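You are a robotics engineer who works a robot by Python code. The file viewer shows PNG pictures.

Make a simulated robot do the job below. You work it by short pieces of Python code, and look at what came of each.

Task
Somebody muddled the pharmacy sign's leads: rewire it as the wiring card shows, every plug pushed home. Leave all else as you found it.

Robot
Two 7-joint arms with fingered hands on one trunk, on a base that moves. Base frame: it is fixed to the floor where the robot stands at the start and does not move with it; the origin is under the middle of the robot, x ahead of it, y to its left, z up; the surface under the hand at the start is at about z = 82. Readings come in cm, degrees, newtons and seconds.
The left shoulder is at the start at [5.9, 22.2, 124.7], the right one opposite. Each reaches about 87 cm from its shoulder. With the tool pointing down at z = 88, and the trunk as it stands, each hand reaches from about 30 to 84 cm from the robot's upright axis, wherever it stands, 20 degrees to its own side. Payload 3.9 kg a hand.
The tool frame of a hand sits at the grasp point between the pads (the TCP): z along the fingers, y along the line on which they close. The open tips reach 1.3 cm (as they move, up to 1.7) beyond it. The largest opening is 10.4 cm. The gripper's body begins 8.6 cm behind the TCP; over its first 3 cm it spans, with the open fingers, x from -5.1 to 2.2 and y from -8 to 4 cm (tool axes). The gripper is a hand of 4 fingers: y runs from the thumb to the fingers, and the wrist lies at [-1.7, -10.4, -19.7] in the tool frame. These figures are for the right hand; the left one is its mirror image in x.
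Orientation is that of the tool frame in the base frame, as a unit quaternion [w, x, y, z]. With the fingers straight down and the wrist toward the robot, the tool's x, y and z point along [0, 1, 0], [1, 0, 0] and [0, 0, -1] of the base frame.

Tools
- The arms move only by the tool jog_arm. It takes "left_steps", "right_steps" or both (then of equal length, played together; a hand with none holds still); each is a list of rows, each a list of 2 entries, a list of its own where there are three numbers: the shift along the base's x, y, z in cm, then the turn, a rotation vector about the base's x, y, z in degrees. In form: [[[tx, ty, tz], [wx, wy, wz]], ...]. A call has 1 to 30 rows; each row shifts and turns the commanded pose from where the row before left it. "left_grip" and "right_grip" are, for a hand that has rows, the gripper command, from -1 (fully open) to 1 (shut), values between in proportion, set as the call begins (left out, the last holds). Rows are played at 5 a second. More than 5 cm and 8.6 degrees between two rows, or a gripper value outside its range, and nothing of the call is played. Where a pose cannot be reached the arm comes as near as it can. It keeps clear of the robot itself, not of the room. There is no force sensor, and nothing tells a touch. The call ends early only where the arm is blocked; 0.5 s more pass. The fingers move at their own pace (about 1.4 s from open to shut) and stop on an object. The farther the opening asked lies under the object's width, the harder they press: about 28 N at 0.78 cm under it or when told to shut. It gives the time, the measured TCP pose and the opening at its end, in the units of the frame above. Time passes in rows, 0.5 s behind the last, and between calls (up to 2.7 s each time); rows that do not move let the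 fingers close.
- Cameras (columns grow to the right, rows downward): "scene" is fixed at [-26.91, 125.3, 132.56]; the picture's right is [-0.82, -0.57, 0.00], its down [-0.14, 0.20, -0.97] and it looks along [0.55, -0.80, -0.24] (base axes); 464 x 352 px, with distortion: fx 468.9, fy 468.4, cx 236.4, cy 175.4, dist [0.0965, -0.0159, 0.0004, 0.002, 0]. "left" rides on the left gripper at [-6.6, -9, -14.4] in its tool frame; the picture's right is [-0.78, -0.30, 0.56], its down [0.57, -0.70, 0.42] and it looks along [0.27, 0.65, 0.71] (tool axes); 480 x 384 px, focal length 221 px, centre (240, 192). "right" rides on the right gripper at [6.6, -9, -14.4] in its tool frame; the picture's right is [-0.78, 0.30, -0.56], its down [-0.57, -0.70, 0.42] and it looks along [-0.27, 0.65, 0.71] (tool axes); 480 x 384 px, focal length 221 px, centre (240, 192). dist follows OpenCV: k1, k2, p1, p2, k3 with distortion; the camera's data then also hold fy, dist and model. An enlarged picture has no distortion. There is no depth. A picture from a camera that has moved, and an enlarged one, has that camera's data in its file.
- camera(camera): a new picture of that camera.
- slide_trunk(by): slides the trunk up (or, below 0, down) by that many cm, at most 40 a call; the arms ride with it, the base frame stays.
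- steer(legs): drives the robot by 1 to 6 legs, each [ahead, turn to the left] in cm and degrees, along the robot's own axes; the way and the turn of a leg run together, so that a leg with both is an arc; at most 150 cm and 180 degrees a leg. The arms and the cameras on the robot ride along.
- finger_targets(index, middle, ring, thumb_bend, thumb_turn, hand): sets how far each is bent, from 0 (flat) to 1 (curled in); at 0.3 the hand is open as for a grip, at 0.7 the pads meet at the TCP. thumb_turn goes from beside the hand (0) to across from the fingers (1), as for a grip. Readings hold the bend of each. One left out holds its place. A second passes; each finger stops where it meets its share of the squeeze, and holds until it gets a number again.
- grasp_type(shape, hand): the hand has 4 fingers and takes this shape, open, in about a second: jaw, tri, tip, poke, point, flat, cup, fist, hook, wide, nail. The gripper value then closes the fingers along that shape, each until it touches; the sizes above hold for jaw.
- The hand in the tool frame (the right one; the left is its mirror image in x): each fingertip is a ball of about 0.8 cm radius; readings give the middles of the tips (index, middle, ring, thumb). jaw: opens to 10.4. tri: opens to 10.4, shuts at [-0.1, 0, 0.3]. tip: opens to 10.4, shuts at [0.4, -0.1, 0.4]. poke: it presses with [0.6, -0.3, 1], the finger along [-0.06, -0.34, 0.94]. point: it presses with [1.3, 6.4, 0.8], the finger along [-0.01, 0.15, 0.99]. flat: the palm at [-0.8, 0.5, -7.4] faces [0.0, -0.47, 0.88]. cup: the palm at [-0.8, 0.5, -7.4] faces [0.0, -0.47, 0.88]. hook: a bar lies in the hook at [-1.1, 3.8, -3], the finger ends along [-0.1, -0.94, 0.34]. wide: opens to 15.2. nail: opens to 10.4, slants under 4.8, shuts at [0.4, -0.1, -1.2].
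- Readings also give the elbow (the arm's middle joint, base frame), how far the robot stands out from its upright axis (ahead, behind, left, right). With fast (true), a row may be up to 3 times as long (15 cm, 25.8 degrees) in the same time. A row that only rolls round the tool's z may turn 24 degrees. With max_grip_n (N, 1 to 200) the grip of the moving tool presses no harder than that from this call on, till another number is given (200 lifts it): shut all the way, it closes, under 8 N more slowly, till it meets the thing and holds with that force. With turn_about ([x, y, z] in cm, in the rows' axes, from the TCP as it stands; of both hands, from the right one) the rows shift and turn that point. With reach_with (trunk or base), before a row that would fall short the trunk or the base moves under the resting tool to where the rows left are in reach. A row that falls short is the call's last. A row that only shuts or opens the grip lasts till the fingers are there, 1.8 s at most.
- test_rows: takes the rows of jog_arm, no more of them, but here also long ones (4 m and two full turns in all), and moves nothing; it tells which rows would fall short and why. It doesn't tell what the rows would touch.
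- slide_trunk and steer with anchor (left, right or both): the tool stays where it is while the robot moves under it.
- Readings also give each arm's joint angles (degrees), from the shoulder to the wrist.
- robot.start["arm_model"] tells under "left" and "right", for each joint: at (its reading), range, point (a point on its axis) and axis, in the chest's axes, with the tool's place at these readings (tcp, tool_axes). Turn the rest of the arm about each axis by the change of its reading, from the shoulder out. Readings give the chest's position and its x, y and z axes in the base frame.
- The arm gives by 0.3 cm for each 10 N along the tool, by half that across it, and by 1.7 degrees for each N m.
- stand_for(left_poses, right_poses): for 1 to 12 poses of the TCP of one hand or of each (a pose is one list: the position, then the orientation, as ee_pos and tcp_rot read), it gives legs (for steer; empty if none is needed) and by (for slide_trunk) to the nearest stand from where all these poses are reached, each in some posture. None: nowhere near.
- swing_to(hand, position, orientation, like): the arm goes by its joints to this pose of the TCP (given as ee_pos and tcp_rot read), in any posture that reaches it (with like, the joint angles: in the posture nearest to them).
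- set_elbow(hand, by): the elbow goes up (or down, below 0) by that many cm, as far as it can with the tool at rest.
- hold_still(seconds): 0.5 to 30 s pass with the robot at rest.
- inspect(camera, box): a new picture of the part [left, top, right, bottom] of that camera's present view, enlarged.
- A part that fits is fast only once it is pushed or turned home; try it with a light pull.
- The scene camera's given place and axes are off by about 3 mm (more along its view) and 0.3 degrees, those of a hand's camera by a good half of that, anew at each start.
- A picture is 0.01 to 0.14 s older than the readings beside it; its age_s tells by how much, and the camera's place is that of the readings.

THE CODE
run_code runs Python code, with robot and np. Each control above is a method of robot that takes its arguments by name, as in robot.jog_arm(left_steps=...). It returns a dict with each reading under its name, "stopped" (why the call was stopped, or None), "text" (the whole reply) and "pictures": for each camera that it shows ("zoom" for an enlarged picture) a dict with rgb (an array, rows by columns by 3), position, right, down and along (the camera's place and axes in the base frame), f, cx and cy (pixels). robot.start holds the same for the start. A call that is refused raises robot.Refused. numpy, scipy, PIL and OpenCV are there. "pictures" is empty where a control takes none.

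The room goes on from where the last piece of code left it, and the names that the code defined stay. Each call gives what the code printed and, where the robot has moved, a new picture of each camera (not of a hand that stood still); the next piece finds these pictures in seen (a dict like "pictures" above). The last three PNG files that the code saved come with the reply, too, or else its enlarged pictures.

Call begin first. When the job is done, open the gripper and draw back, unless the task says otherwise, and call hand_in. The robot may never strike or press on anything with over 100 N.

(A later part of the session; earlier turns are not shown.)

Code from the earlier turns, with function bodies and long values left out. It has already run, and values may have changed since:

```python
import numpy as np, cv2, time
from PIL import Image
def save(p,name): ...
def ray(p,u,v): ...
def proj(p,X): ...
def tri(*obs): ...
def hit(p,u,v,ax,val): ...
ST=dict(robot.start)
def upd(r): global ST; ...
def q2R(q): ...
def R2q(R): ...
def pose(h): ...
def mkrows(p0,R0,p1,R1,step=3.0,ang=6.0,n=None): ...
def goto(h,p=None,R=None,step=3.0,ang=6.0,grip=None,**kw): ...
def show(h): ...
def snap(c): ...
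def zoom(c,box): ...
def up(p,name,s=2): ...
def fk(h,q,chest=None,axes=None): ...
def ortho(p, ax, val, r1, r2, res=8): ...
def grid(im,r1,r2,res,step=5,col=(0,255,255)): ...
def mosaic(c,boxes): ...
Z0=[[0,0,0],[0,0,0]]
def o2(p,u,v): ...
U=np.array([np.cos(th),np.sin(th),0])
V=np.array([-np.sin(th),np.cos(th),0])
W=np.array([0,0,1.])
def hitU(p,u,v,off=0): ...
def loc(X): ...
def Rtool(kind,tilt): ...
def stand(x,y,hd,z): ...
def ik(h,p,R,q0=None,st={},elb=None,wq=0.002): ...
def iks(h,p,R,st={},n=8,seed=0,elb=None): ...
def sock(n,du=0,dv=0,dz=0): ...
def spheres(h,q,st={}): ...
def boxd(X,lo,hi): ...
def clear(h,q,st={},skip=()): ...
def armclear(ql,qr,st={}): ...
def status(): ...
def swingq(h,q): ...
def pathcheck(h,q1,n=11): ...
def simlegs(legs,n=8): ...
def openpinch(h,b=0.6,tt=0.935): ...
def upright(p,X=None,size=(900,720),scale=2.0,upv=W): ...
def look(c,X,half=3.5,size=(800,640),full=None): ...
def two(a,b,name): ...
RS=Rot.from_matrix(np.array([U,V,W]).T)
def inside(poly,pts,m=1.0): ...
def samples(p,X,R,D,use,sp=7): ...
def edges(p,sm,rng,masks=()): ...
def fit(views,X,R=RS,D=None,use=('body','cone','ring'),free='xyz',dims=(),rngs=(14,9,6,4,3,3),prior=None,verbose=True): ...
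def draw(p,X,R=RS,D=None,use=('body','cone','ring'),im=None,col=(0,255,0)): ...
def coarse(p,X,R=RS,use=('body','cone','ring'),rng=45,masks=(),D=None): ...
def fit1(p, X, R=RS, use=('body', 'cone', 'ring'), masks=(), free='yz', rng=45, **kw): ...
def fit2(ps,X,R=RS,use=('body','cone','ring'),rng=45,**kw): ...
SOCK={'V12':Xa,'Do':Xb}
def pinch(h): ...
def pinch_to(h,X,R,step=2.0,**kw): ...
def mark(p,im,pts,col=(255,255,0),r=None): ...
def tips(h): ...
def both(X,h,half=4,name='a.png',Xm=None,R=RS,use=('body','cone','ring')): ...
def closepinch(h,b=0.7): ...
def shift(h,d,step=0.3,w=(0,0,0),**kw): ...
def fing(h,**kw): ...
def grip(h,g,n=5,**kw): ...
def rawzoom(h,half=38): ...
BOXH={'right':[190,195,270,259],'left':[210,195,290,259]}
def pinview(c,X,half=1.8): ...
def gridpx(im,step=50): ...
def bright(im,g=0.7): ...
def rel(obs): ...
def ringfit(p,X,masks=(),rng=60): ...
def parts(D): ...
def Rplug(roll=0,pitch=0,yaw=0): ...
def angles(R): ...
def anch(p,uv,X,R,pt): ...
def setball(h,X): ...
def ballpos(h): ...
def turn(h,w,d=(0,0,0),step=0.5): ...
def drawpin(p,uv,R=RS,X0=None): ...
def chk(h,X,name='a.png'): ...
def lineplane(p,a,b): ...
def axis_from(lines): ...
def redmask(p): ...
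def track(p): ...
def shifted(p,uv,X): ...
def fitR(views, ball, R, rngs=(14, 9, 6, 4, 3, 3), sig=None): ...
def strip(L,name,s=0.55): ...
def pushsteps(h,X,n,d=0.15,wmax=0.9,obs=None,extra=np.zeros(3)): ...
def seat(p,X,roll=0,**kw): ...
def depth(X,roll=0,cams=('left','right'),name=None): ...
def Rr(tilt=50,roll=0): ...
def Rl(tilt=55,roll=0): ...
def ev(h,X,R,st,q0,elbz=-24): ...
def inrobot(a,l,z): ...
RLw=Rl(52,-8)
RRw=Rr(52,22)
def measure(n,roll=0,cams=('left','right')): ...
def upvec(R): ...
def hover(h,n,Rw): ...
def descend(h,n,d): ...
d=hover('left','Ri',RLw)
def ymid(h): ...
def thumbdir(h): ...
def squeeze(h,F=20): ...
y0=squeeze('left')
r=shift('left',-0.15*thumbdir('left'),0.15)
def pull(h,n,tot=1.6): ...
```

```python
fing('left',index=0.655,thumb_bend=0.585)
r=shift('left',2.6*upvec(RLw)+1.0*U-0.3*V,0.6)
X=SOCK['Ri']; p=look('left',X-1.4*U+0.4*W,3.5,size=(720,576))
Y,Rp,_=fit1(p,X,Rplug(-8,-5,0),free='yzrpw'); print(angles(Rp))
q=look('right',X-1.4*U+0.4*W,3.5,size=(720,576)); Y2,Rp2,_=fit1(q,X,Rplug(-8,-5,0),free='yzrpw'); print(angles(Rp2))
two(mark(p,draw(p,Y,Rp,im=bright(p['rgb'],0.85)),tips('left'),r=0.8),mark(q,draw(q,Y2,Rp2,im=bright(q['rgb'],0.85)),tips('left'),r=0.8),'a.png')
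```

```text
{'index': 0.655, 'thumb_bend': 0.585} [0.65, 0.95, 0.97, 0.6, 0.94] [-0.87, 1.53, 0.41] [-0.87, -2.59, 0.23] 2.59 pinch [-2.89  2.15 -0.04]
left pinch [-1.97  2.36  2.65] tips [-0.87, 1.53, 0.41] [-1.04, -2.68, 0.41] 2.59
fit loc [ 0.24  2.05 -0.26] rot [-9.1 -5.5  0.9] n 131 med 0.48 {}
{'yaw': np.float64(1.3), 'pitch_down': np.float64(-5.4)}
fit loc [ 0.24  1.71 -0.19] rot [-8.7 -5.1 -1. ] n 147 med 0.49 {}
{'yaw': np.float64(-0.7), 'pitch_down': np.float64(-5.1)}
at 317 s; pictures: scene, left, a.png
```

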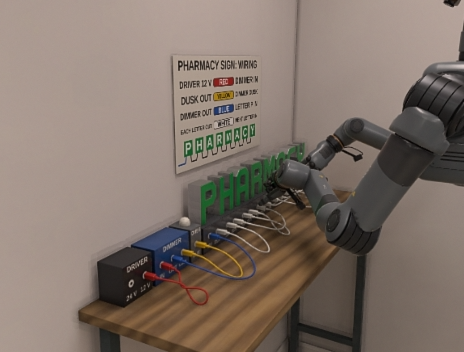

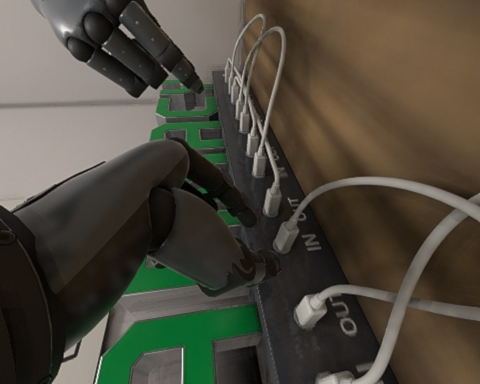

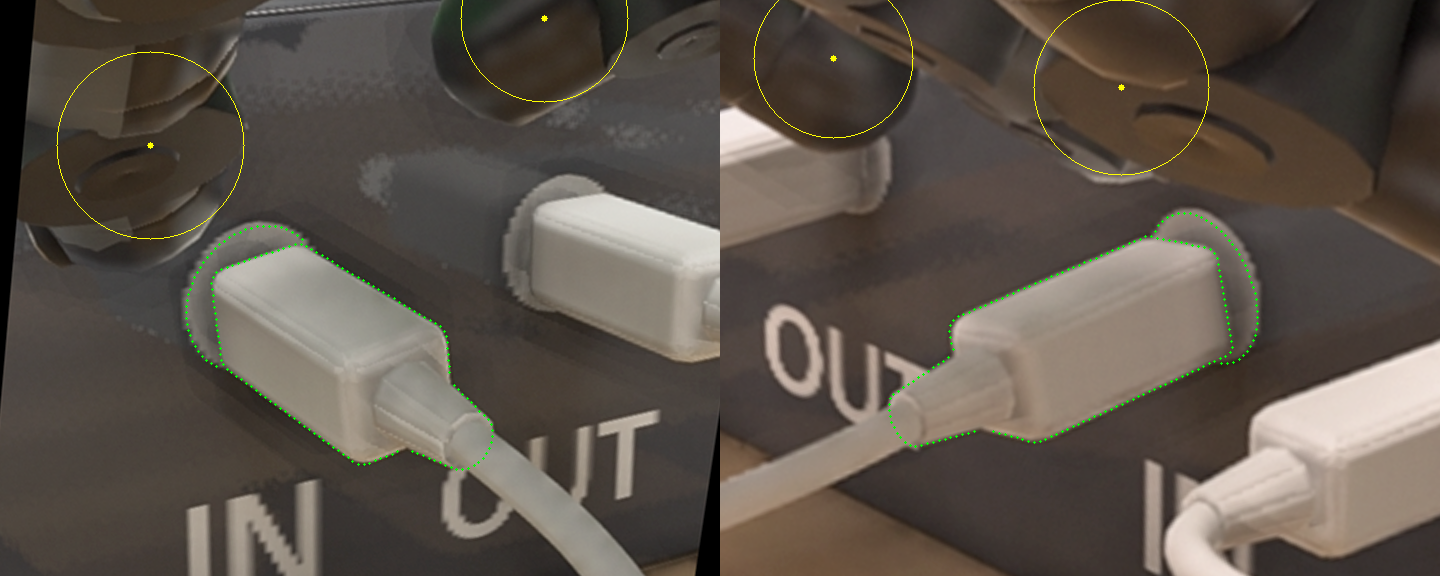

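```python
d=Y+Rp.apply([-1.35,0,0])-pinch('left')+0.18*W-0.12*V
descend('left','Ri',d)
y0=squeeze('left',26); print(y0,ymid('left'))
r=shift('left',(ymid('left')-y0)*thumbdir('left'),0.12); print(ymid('left'),r['left_bend'])
def comp(h,F):
    z=pose(h)[1].apply([0,0,1]); return F*(0.015*U+0.015*z*(z@U))
def pull(h,n,tot=1.6,F=20):
    c=-comp(h,F); u0=loc(pinch(h))[0]
    r=shift(h,c+0.05*W,0.12); done=-c@U
    while done<tot-0.05:
        r=shift(h,-0.37*U,0.13); done+=0.37
        if r[h+'_width']<0.6: print('slipping'); break
    return chk(h,SOCK[n],'b.png')
_=pull('left','Ri')
```

```text
left pinch [-1.08  2.14  1.81] tips [-0.87, 1.53, 0.41] [-1.04, -2.68, 0.41] 2.59
left pinch [-1.1   2.08 -0.23] tips [-0.87, 1.53, 0.41] [-1.04, -2.68, 0.41] 2.59
{'index': 0.72, 'thumb_bend': 0.645} [0.72, 0.95, 0.97, 0.63, 0.95] [-0.66, 0.39, 0.26] [-0.92, -2.01, 0.25] 0.87 pinch [-0.96  1.87 -0.31]
{'index': 0.85} [0.71, 0.95, 0.97, 0.65, 0.95] [-0.71, 0.52, 0.31] [-0.9, -1.77, 0.42] 0.91 pinch [-0.98  2.02 -0.29]
{'thumb_bend': 0.9} [0.7, 0.95, 0.97, 0.68, 0.96] [-0.76, 0.84, 0.33] [-0.78, -1.29, 0.41] 0.78 pinch [-1.06  2.09 -0.36]
-0.8099999999999998 -0.22500000000000003
left pinch [-1.1   2.22 -0.47] tips [-0.79, 1.08, 0.3] [-0.69, -1.19, 0.22] 0.79
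-0.05499999999999994 [0.69, 0.95, 0.97, 0.68, 0.97]
left pinch [-1.2   2.58 -0.34] tips [-0.79, 1.08, 0.3] [-0.4, -1.25, 0.26] 0.83
left pinch [-1.44  2.59 -0.35] tips [-0.79, 1.08, 0.3] [-0.42, -1.19, 0.31] 0.83
left pinch [-1.59  2.62 -0.21] tips [-0.79, 1.08, 0.3] [-0.29, -1.13, 0.35] 0.83
left pinch [-1.96  2.58 -0.42] tips [-0.79, 1.08, 0.3] [-0.29, -1.13, 0.35] 0.83
at 329 s; pictures: scene, left, a.png, b.png
```

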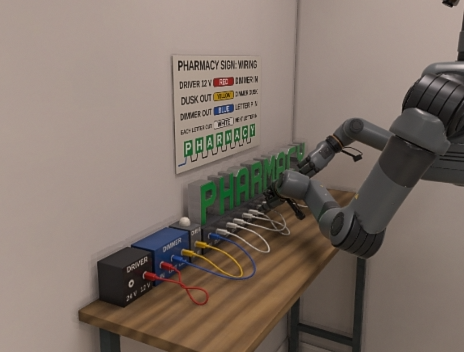

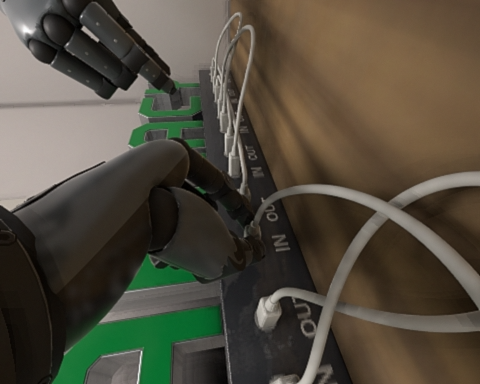

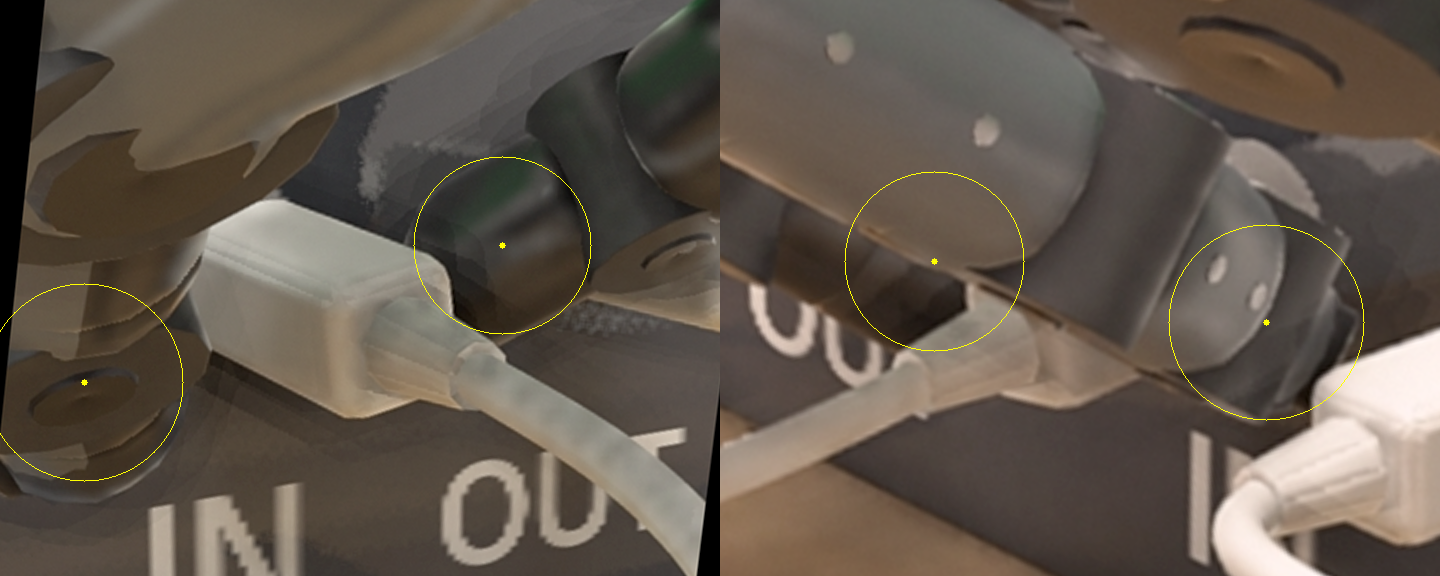

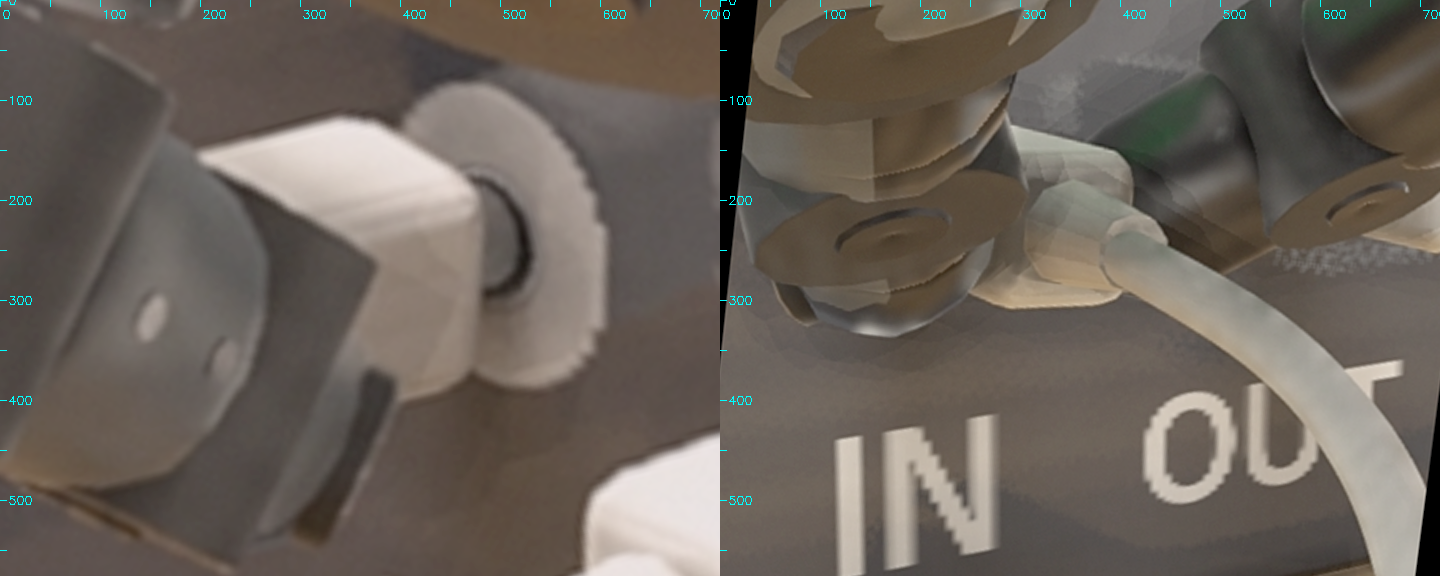

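```python
r=shift('left',-0.25*V-0.15*W,0.07)
_=chk('left',SOCK['Ri'])
```

```text
left pinch [-2.53  2.28 -0.25] tips [-0.79, 1.08, 0.3] [-0.46, -1.1, 0.27] 0.81
at 331 s; pictures: scene, left, a.png
```

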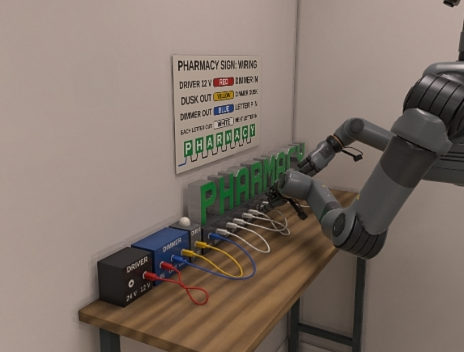

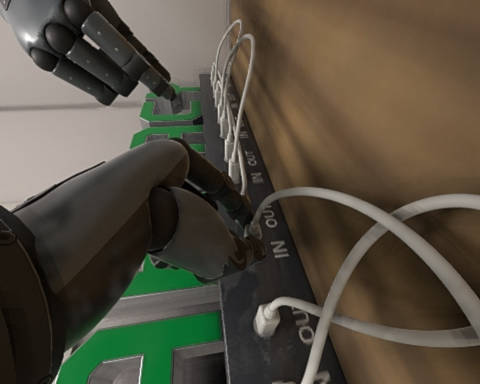

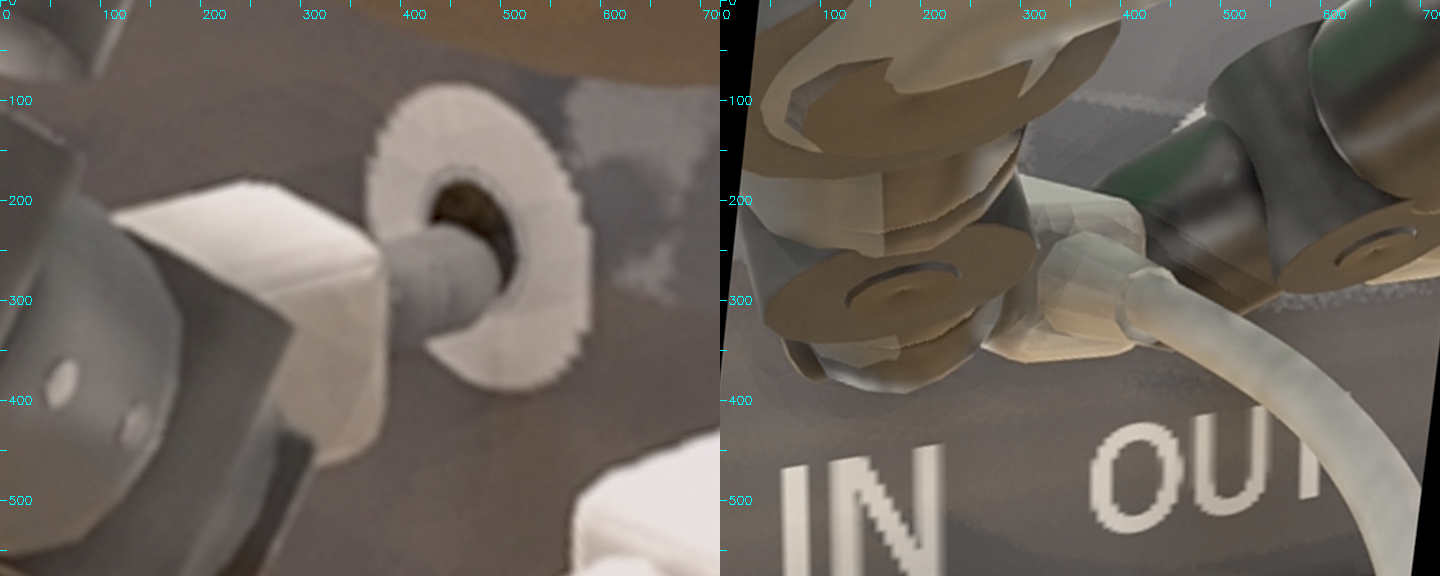

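```python
r=shift('left',-1.5*U,0.3)
HL0=zoom('left',BOXH['left'])
r=shift('left',-3*U+7*W,1.0)
r=shift('left',28*V,2.0)
HL1=zoom('left',BOXH['left']); two(HL0,HL1,'b.png')
d=hover('right','Ai',RRw); show('right')
```

```text
left pinch [-3.94  2.28 -0.31] tips [-0.79, 1.08, 0.3] [-0.46, -1.1, 0.27] 0.81
left pinch [-7.01  2.5   6.66] tips [-0.79, 1.08, 0.3] [-0.46, -1.1, 0.27] 0.81
left pinch [-6.92 30.24  6.69] tips [-0.79, 1.08, 0.3] [-0.46, -1.1, 0.27] 0.81
{'index': 0.655, 'thumb_bend': 0.585, 'thumb_turn': 0.93} [0.65, 0.95, 0.97, 0.6, 0.94] [0.82, 1.39, 0.36] [0.9, -2.49, 0.33] 2.45 pinch [ -7.91 -15.41   6.82]
clear L (6.3, 'rail', 'tips') R (0.4, 'rail', 'tips') arms (5.9, 'curl', 'knuck')
fit loc [ 0.22 11.59 -0.11] rot [0. 0. 0.] n 135 med 0.51 {}
to go [ 0.29 -1.12 -2.44]
right [46.57 13.73 89.55] axes [[-0.584, -0.355, -0.73], [-0.09, 0.922, -0.376], [0.807, -0.154, -0.571]] w 2.45 j [20.8, 12.3, -42.9, 100.3, 7.4, -60.9, -64.7] elb [8.08, -15.66, 97.99]
at 344 s; pictures: scene, right, left, b.png, a.png
```

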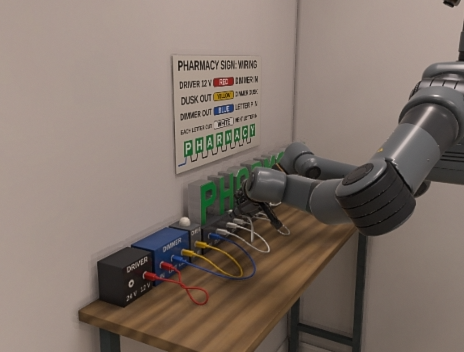

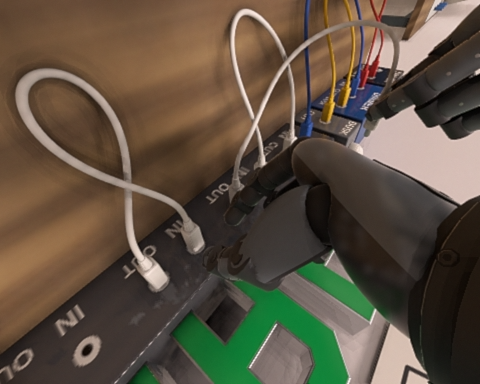

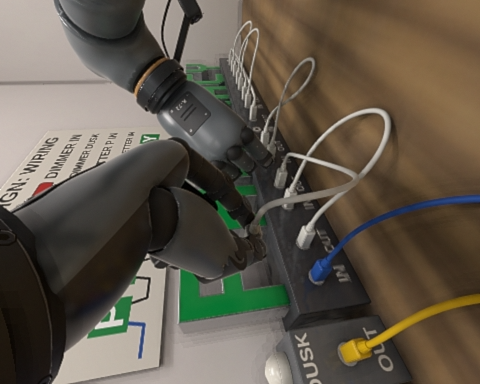

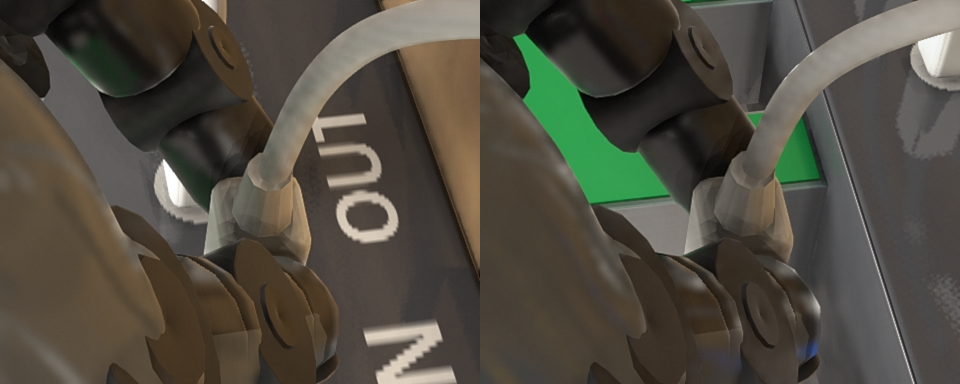

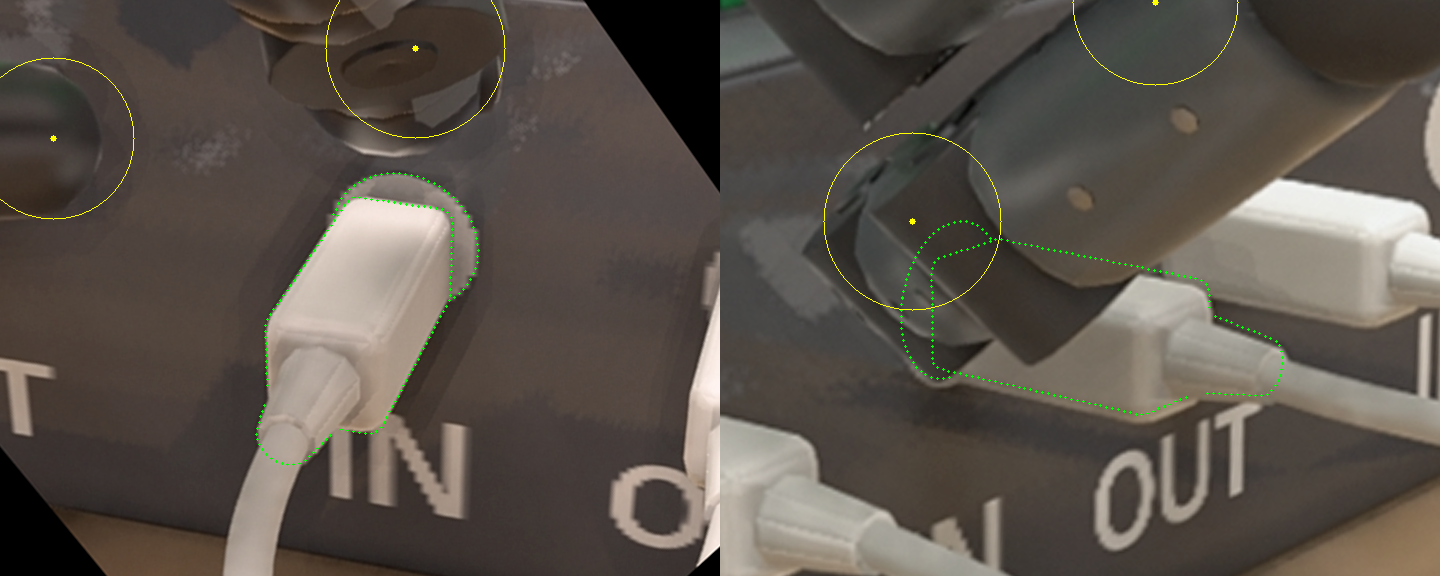

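```python
descend('right','Ai',d-0.17*V+0.06*W)
y0=squeeze('right',26); print(y0,ymid('right'))
r=shift('right',0.55*thumbdir('right'),0.12); print(ymid('right'),r['right_bend'])
def both2(h,n,name='b.png'):
    X=SOCK[n]; o='left' if h=='right' else 'right'
    p=look(h,X-1.8*U,3,size=(720,576)); q=look(o,X-1.2*U,2.4,size=(720,576))
    two(gridpx(bright(p['rgb'],0.85)),gridpx(bright(q['rgb'],0.85)),name); return p,q
_=both2('right','Ai')
```

```text
right pinch [-1.46 12.13  1.65] tips [0.82, 1.39, 0.36] [0.9, -2.49, 0.33] 2.45
right pinch [-1.36 11.63  0.02] tips [0.82, 1.39, 0.36] [0.9, -2.49, 0.33] 2.45
{'index': 0.72, 'thumb_bend': 0.645} [0.71, 0.95, 0.97, 0.63, 0.95] [0.69, 0.43, 0.14] [0.93, -1.96, 0.29] 0.89 pinch [-1.36 11.63  0.01]
{'index': 0.85} [0.71, 0.95, 0.97, 0.68, 0.95] [0.69, 0.43, 0.14] [0.87, -1.88, 0.59] 0.9 pinch [-1.35 11.49  0.2 ]
{'thumb_bend': 0.9} [0.7, 0.95, 0.97, 0.67, 0.97] [0.81, 1.01, 0.33] [0.85, -1.25, 0.22] 0.78 pinch [-1.47 11.45  0.11]
-0.765 -0.12
right pinch [-1.53 11.1   0.18] tips [0.76, 1.13, 0.29] [0.74, -1.18, 0.31] 0.76
-0.025000000000000022 [0.68, 0.95, 0.97, 0.68, 0.97]
at 352 s; pictures: scene, right, a.png, b.png
```

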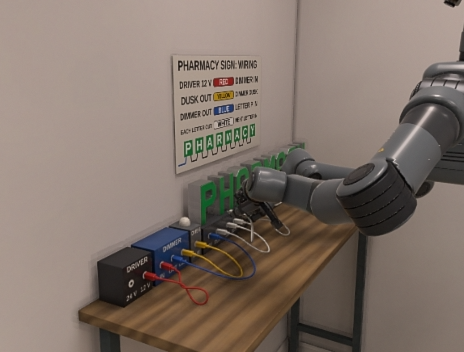

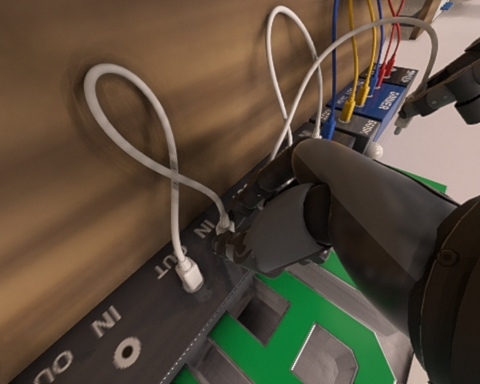

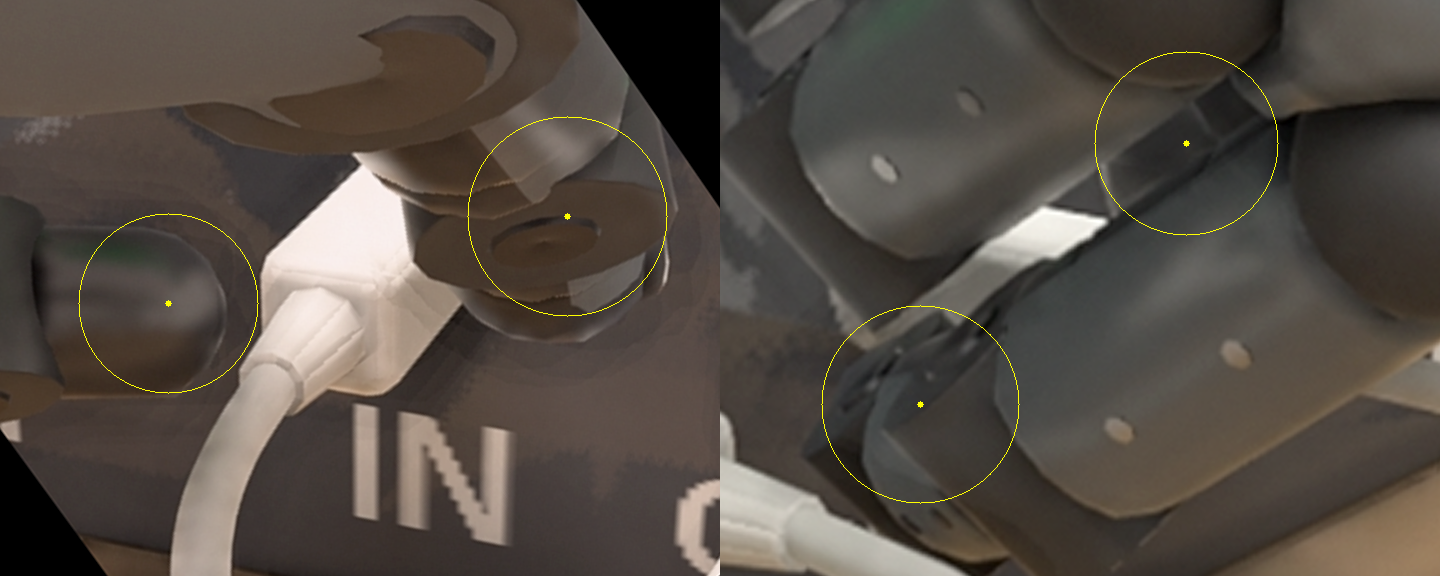

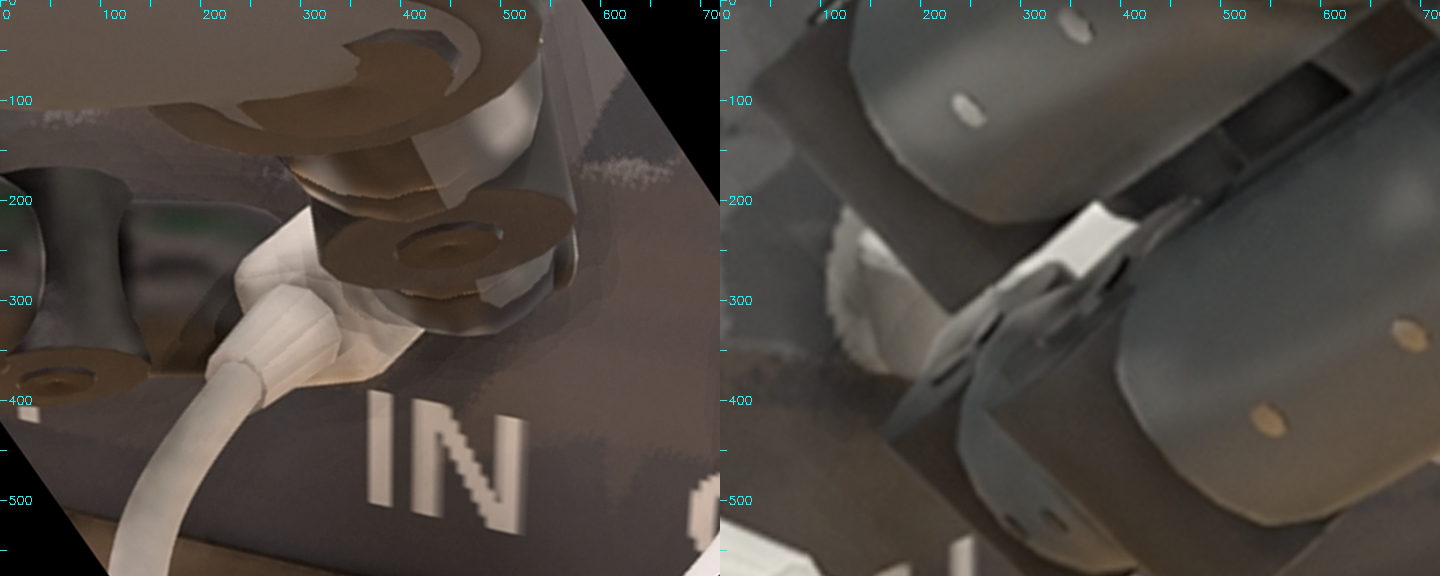

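```python
r=shift('right',0.15*thumbdir('right'),0.08)
c=-comp('right',20); c=(c@U)*U+0.5*(c-(c@U)*U)
r=shift('right',c,0.12); r=shift('right',-0.4*U,0.13)
_=both2('right','Ai','a.png')
```

```text
right pinch [-1.56 10.98  0.19] tips [0.76, 1.13, 0.29] [0.58, -1.15, 0.29] 0.76
right pinch [-1.55 11.03  0.3 ] tips [0.72, 1.18, 0.39] [0.52, -1.09, 0.23] 0.76
right pinch [-1.64 11.    0.23] tips [0.72, 1.18, 0.39] [0.27, -1.14, 0.28] 0.77
at 355 s; pictures: scene, a.png
```

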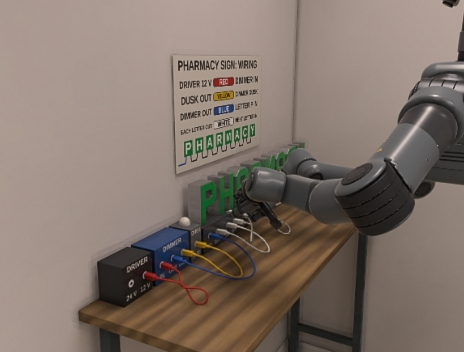

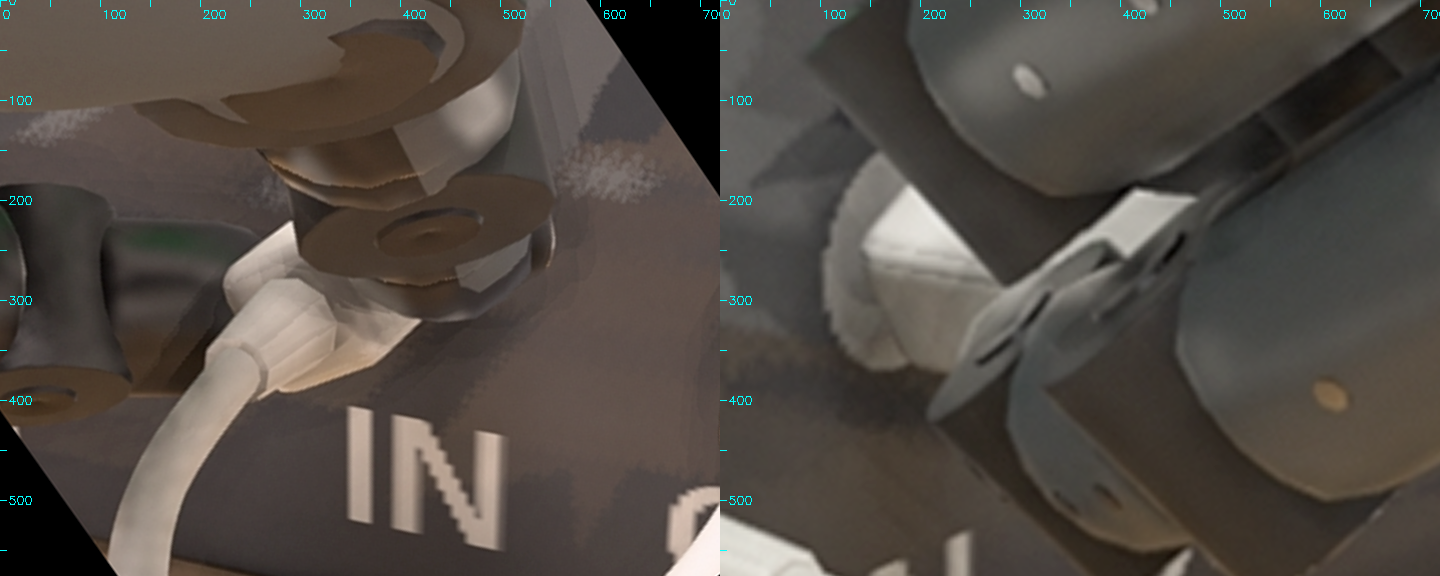

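```python
r=shift('right',-0.3*U-0.1*W,0.1); r=shift('right',-0.3*U,0.1)
_=both2('right','Ai','a.png')
```

```text
right pinch [-2.53 10.87  0.12] tips [0.72, 1.18, 0.39] [0.43, -1.05, 0.28] 0.76
right pinch [-2.84 10.9   0.22] tips [0.72, 1.18, 0.39] [0.43, -1.05, 0.28] 0.76
at 357 s; pictures: scene, right, a.png
```

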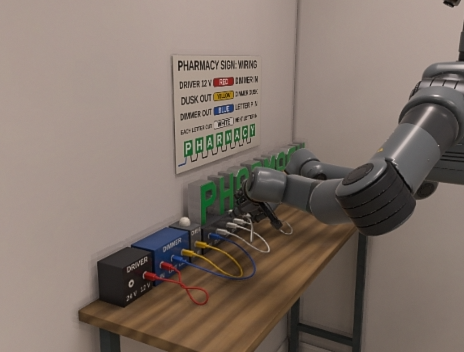

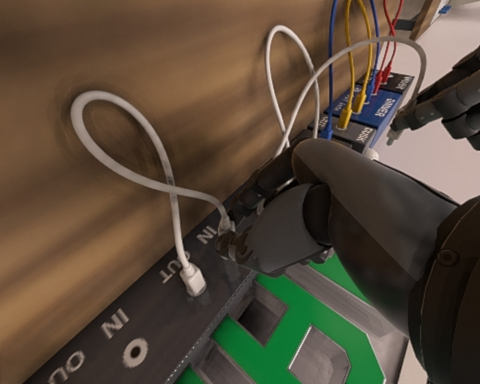

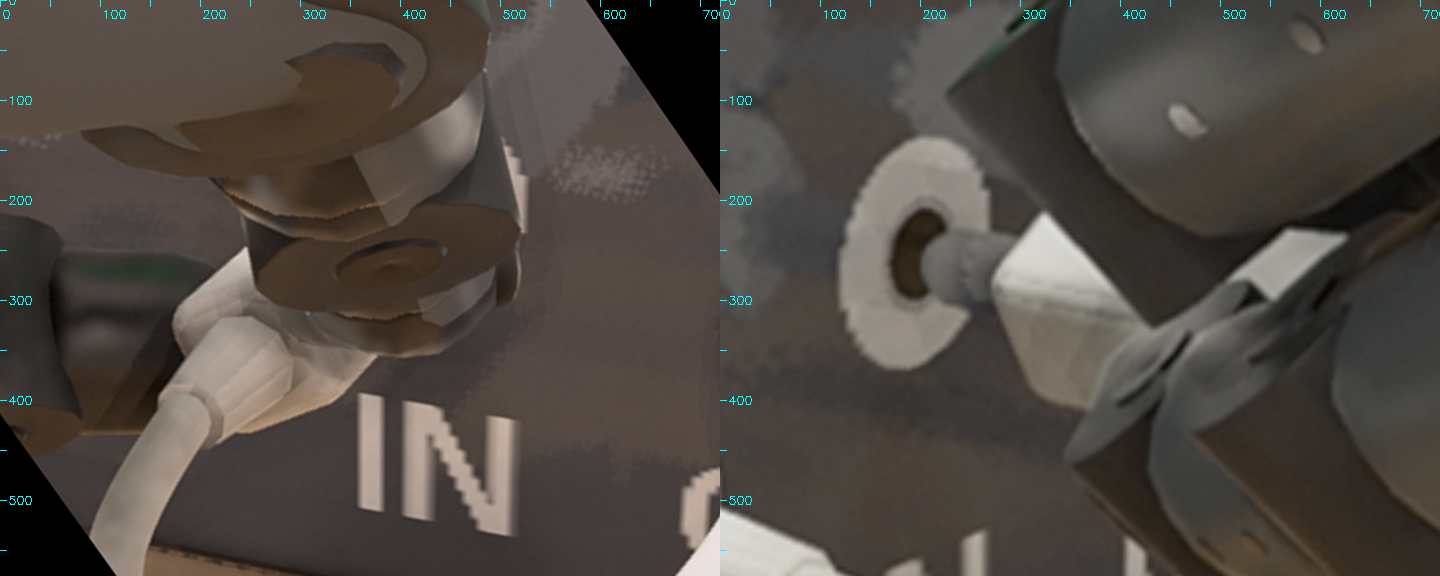

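```python
setball('right',SOCK['Ai']-0.15*U)
r=shift('right',-1.0*U+3*W,0.5)
r=turn('right',14*U)
r=shift('right',(SOCK['Ri']-SOCK['Ai']),1.0)
r=shift('right',-3*W+0.3*U,0.5); print(loc(ballpos('right'))); status(); show('right')
X=SOCK['Ri']
r=pinch_to('left',X+19*V-7.5*U+6*W,RLw); status()
Va=pinview('left',X-0.9*U,2.0)
OBS_UP=15*W+3.5*U-4*V
r=shift('left',OBS_UP,2); status()
Vb=pinview('left',X-0.9*U,2.0)
Ow=look('right',ballpos('right')-3.2*U,2.2,size=(720,576))
def three(a,b,c,name='a.png'):
    Image.fromarray(np.vstack([np.hstack([gridpx(bright(a['rgb'],0.8)),gridpx(bright(b['rgb'],0.8))]),np.hstack([gridpx(bright(c['rgb'],0.8)),np.zeros_like(c['rgb'])])])).save(name)
three(Va,Vb,Ow)
```

```text
ball in tool [-0.9   0.18  2.73]
right pinch [-3.67 10.85  3.12] tips [0.72, 1.18, 0.39] [0.43, -1.05, 0.28] 0.76
right ball [-0.97 11.66  2.76] [0.72, 1.18, 0.39] [0.43, -1.05, 0.28] 0.76
right pinch [-3.68  1.11  3.07] tips [0.72, 1.18, 0.39] [0.43, -1.05, 0.28] 0.75
right pinch [-3.53  1.01 -0.09] tips [0.72, 1.18, 0.39] [0.43, -1.05, 0.28] 0.75
[-0.62  1.76 -0.31]
clear L (6.2, 'rail', 'tips') R (2.2, 'rail', 'curl') arms (18.4, 'knuck', 'knuck')
right [45.71  1.72 87.33] axes [[-0.602, -0.167, -0.781], [-0.094, 0.986, -0.139], [0.793, -0.011, -0.609]] w 0.75 j [7.0, 30.0, -30.7, 112.0, 32.3, -45.1, -75.1] elb [1.94, -25.72, 98.89]
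clear L (6.4, 'rail', 'tips') R (2.2, 'rail', 'curl') arms (9.3, 'knuck', 'knuck')
left pinch [-3.6  16.65 20.72] tips [-0.79, 1.08, 0.3] [-0.46, -1.1, 0.27] 0.81
clear L (7.6, 'letters', 'tips') R (2.2, 'rail', 'curl') arms (15.0, 'tips', 'knuck')
at 368 s; pictures: scene, right, left, a.png
```

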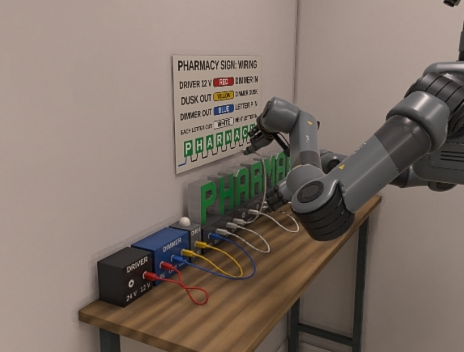

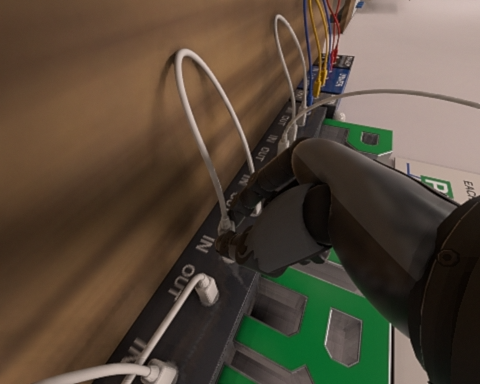

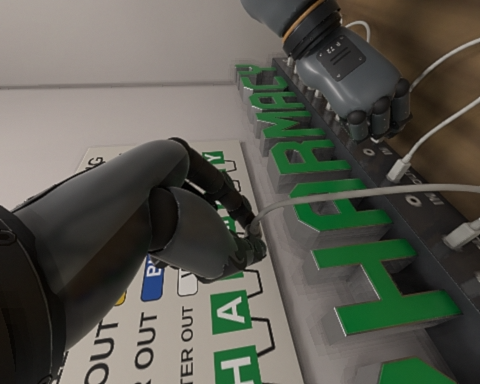

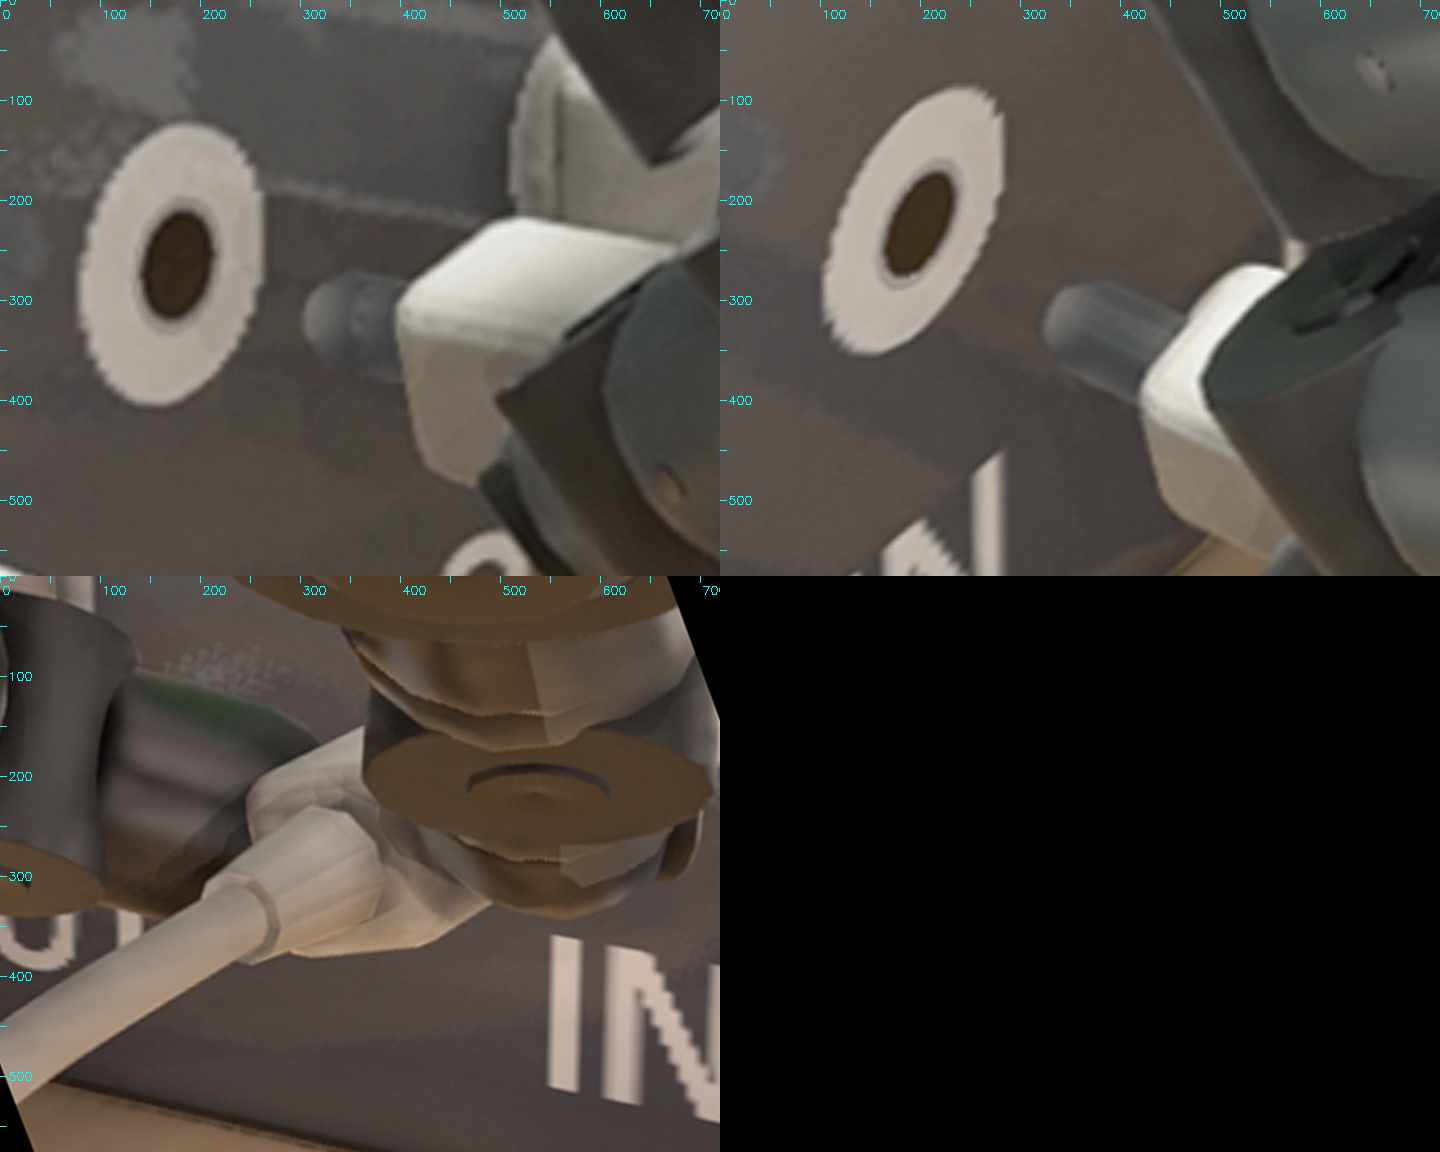

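```python
def ownref(h,Ow,Xn):
    q=look(h,Xn-1.5*U,3,size=(720,576)); Y=fit1(q,Xn,rng=70)[0]
    d=Xn-Y; a=(Xn-q['position']); a/=np.linalg.norm(a); d=d-a*(d@a); print('own camera correction',RS.inv().apply(d))
    O2=dict(Ow); O2['position']=Ow['position']+d; return O2,draw(q,Y)
def solve(h,n,Va,ra,ba,Vb,rb,bb,Ow,mA,mB,mO,R0,nb=-4.0,sg=0.06):
    X=SOCK[n]; Xr=X+0.2*U
    e=rel([(Va,ra,ba,Xr),(Vb,rb,bb,Xr)]); print('ball-ring',e); ball=Xr+RS.apply(e)
    imn=np.zeros_like(Ow['rgb'])
    if nb: Ow,imn=ownref(h,Ow,X+nb*V)
    views=[(shifted(Va,ra,Xr),('body','pin'),mA,0.02),(shifted(Vb,rb,Xr),('body','pin'),mB,0.02),(Ow,('body','cone'),mO,sg)]
    b,Rp,im=fitR(views,ball,R0)
    im=np.hstack([im,imn]); Image.fromarray(np.vstack([im[:,:1440],im[:,1440:]])).save('a.png')
    return b,Rp
mA=[[(490,400),(660,235),(720,200),(720,576),(480,576),(470,480)]]
mB=[[(475,380),(560,265),(720,170),(720,576),(560,576)]]
mO=[[(360,0),(720,0),(720,400),(495,335),(358,200)],[(215,300),(270,375),(150,480),(50,420)]]
b,Rp=solve('right','Ri',Va,(171,265),(352,320),Vb,(193,221),(372,332),Ow,mA,mB,mO,Rplug(-15,0,0))
```

```text
res [0.015, 0.015]
ball-ring [-1.35  0.09 -0.08]
fit loc [ 0.24 -2.27 -0.09] rot [0. 0. 0.] n 130 med 0.92 {}
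own camera correction [-0.02  0.02 -0.06]
ball moved [ 0.05 -0.06 -0.02] {'yaw': np.float64(-1.1), 'pitch_down': np.float64(-0.2)} roll -16.1 shifts [[0.01, -0.01], [-0.01, 0.01], [0.09, 0.0]] med 0.52
at 368 s; pictures: a.png
```

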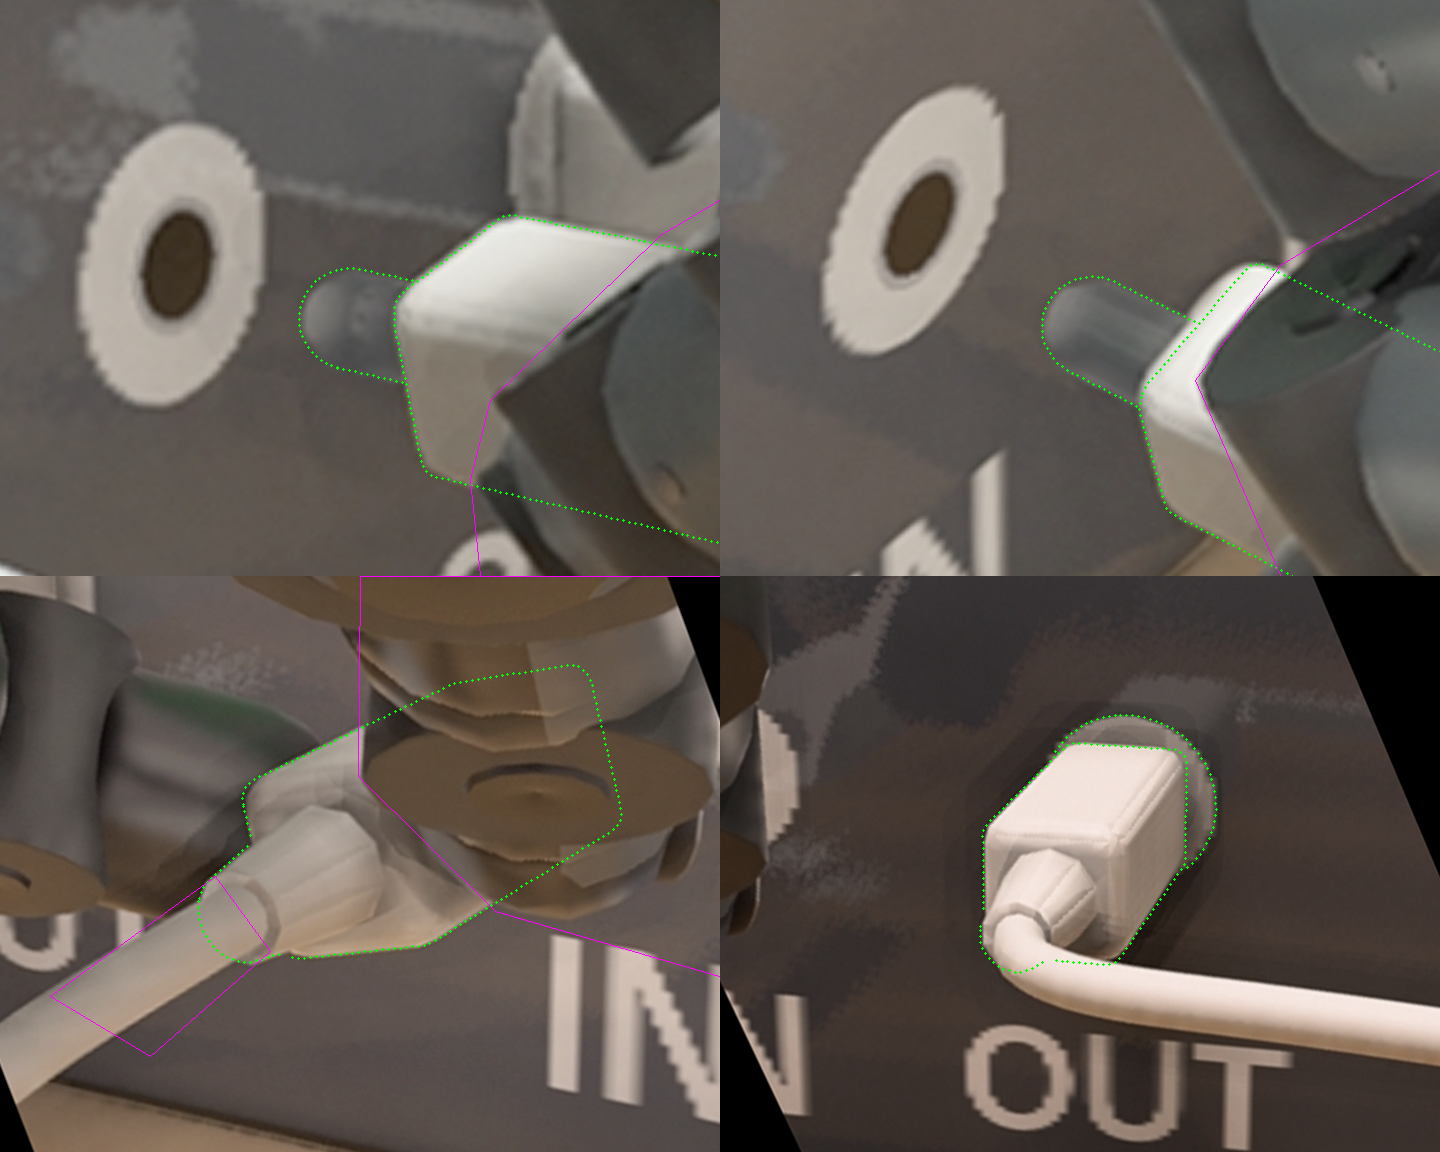

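```python
def enter(h,n,b,Rp,turnit=True):
    X=SOCK[n]; e=RS.inv().apply(b-(X+0.2*U)); a=angles(Rp); setball(h,b)
    w=(-a['yaw']*W-a['pitch_down']*V) if turnit else np.zeros(3)
    return turn(h,w,(-0.55-e[0])*U-e[1]*V-e[2]*W,0.2)
r=enter('right','Ri',b,Rp)
L=[pinview('left',SOCK['Ri']-0.6*U)]
r=shift('right',0.6*U,0.1); L.append(pinview('left',SOCK['Ri']-0.6*U))
def perp(h,k=0.5):
    c=comp(h,1); return k*(c-(c@U)*U)/(c@U)
L+=pushsteps('right',SOCK['Ri'],3,extra=0.15*perp('right',0.6))
L+=pushsteps('right',SOCK['Ri'],3)
strip(L,'a.png')
```

```text
ball in tool [-0.77  0.12  2.42]
right ball [-0.08  1.68 -0.1 ] [0.72, 1.18, 0.39] [0.43, -1.05, 0.28] 0.75
right pinch [-2.15  0.75  0.21] tips [0.72, 1.18, 0.39] [0.41, -0.97, 0.26] 0.75
0 [-2.09  0.95  0.14] 0.75 0.67 0.68 [0.72, 1.18, 0.39] [0.41, -0.97, 0.26]
1 [-2.05  0.99  0.08] 0.75 0.67 0.68 [0.72, 1.18, 0.39] [0.41, -0.97, 0.26]
2 [-1.84  0.98  0.13] 0.75 0.67 0.68 [0.72, 1.18, 0.39] [0.58, -0.94, 0.31]
0 [-1.82  0.98  0.1 ] 0.75 0.67 0.68 [0.72, 1.18, 0.39] [0.58, -0.94, 0.31]
1 [-1.8   1.05  0.15] 0.75 0.67 0.68 [0.72, 1.18, 0.39] [0.58, -0.94, 0.31]
2 [-1.69  1.03  0.18] 0.74 0.67 0.68 [0.78, 1.28, 0.36] [0.58, -0.94, 0.31]
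at 375 s; pictures: scene, right, a.png
```

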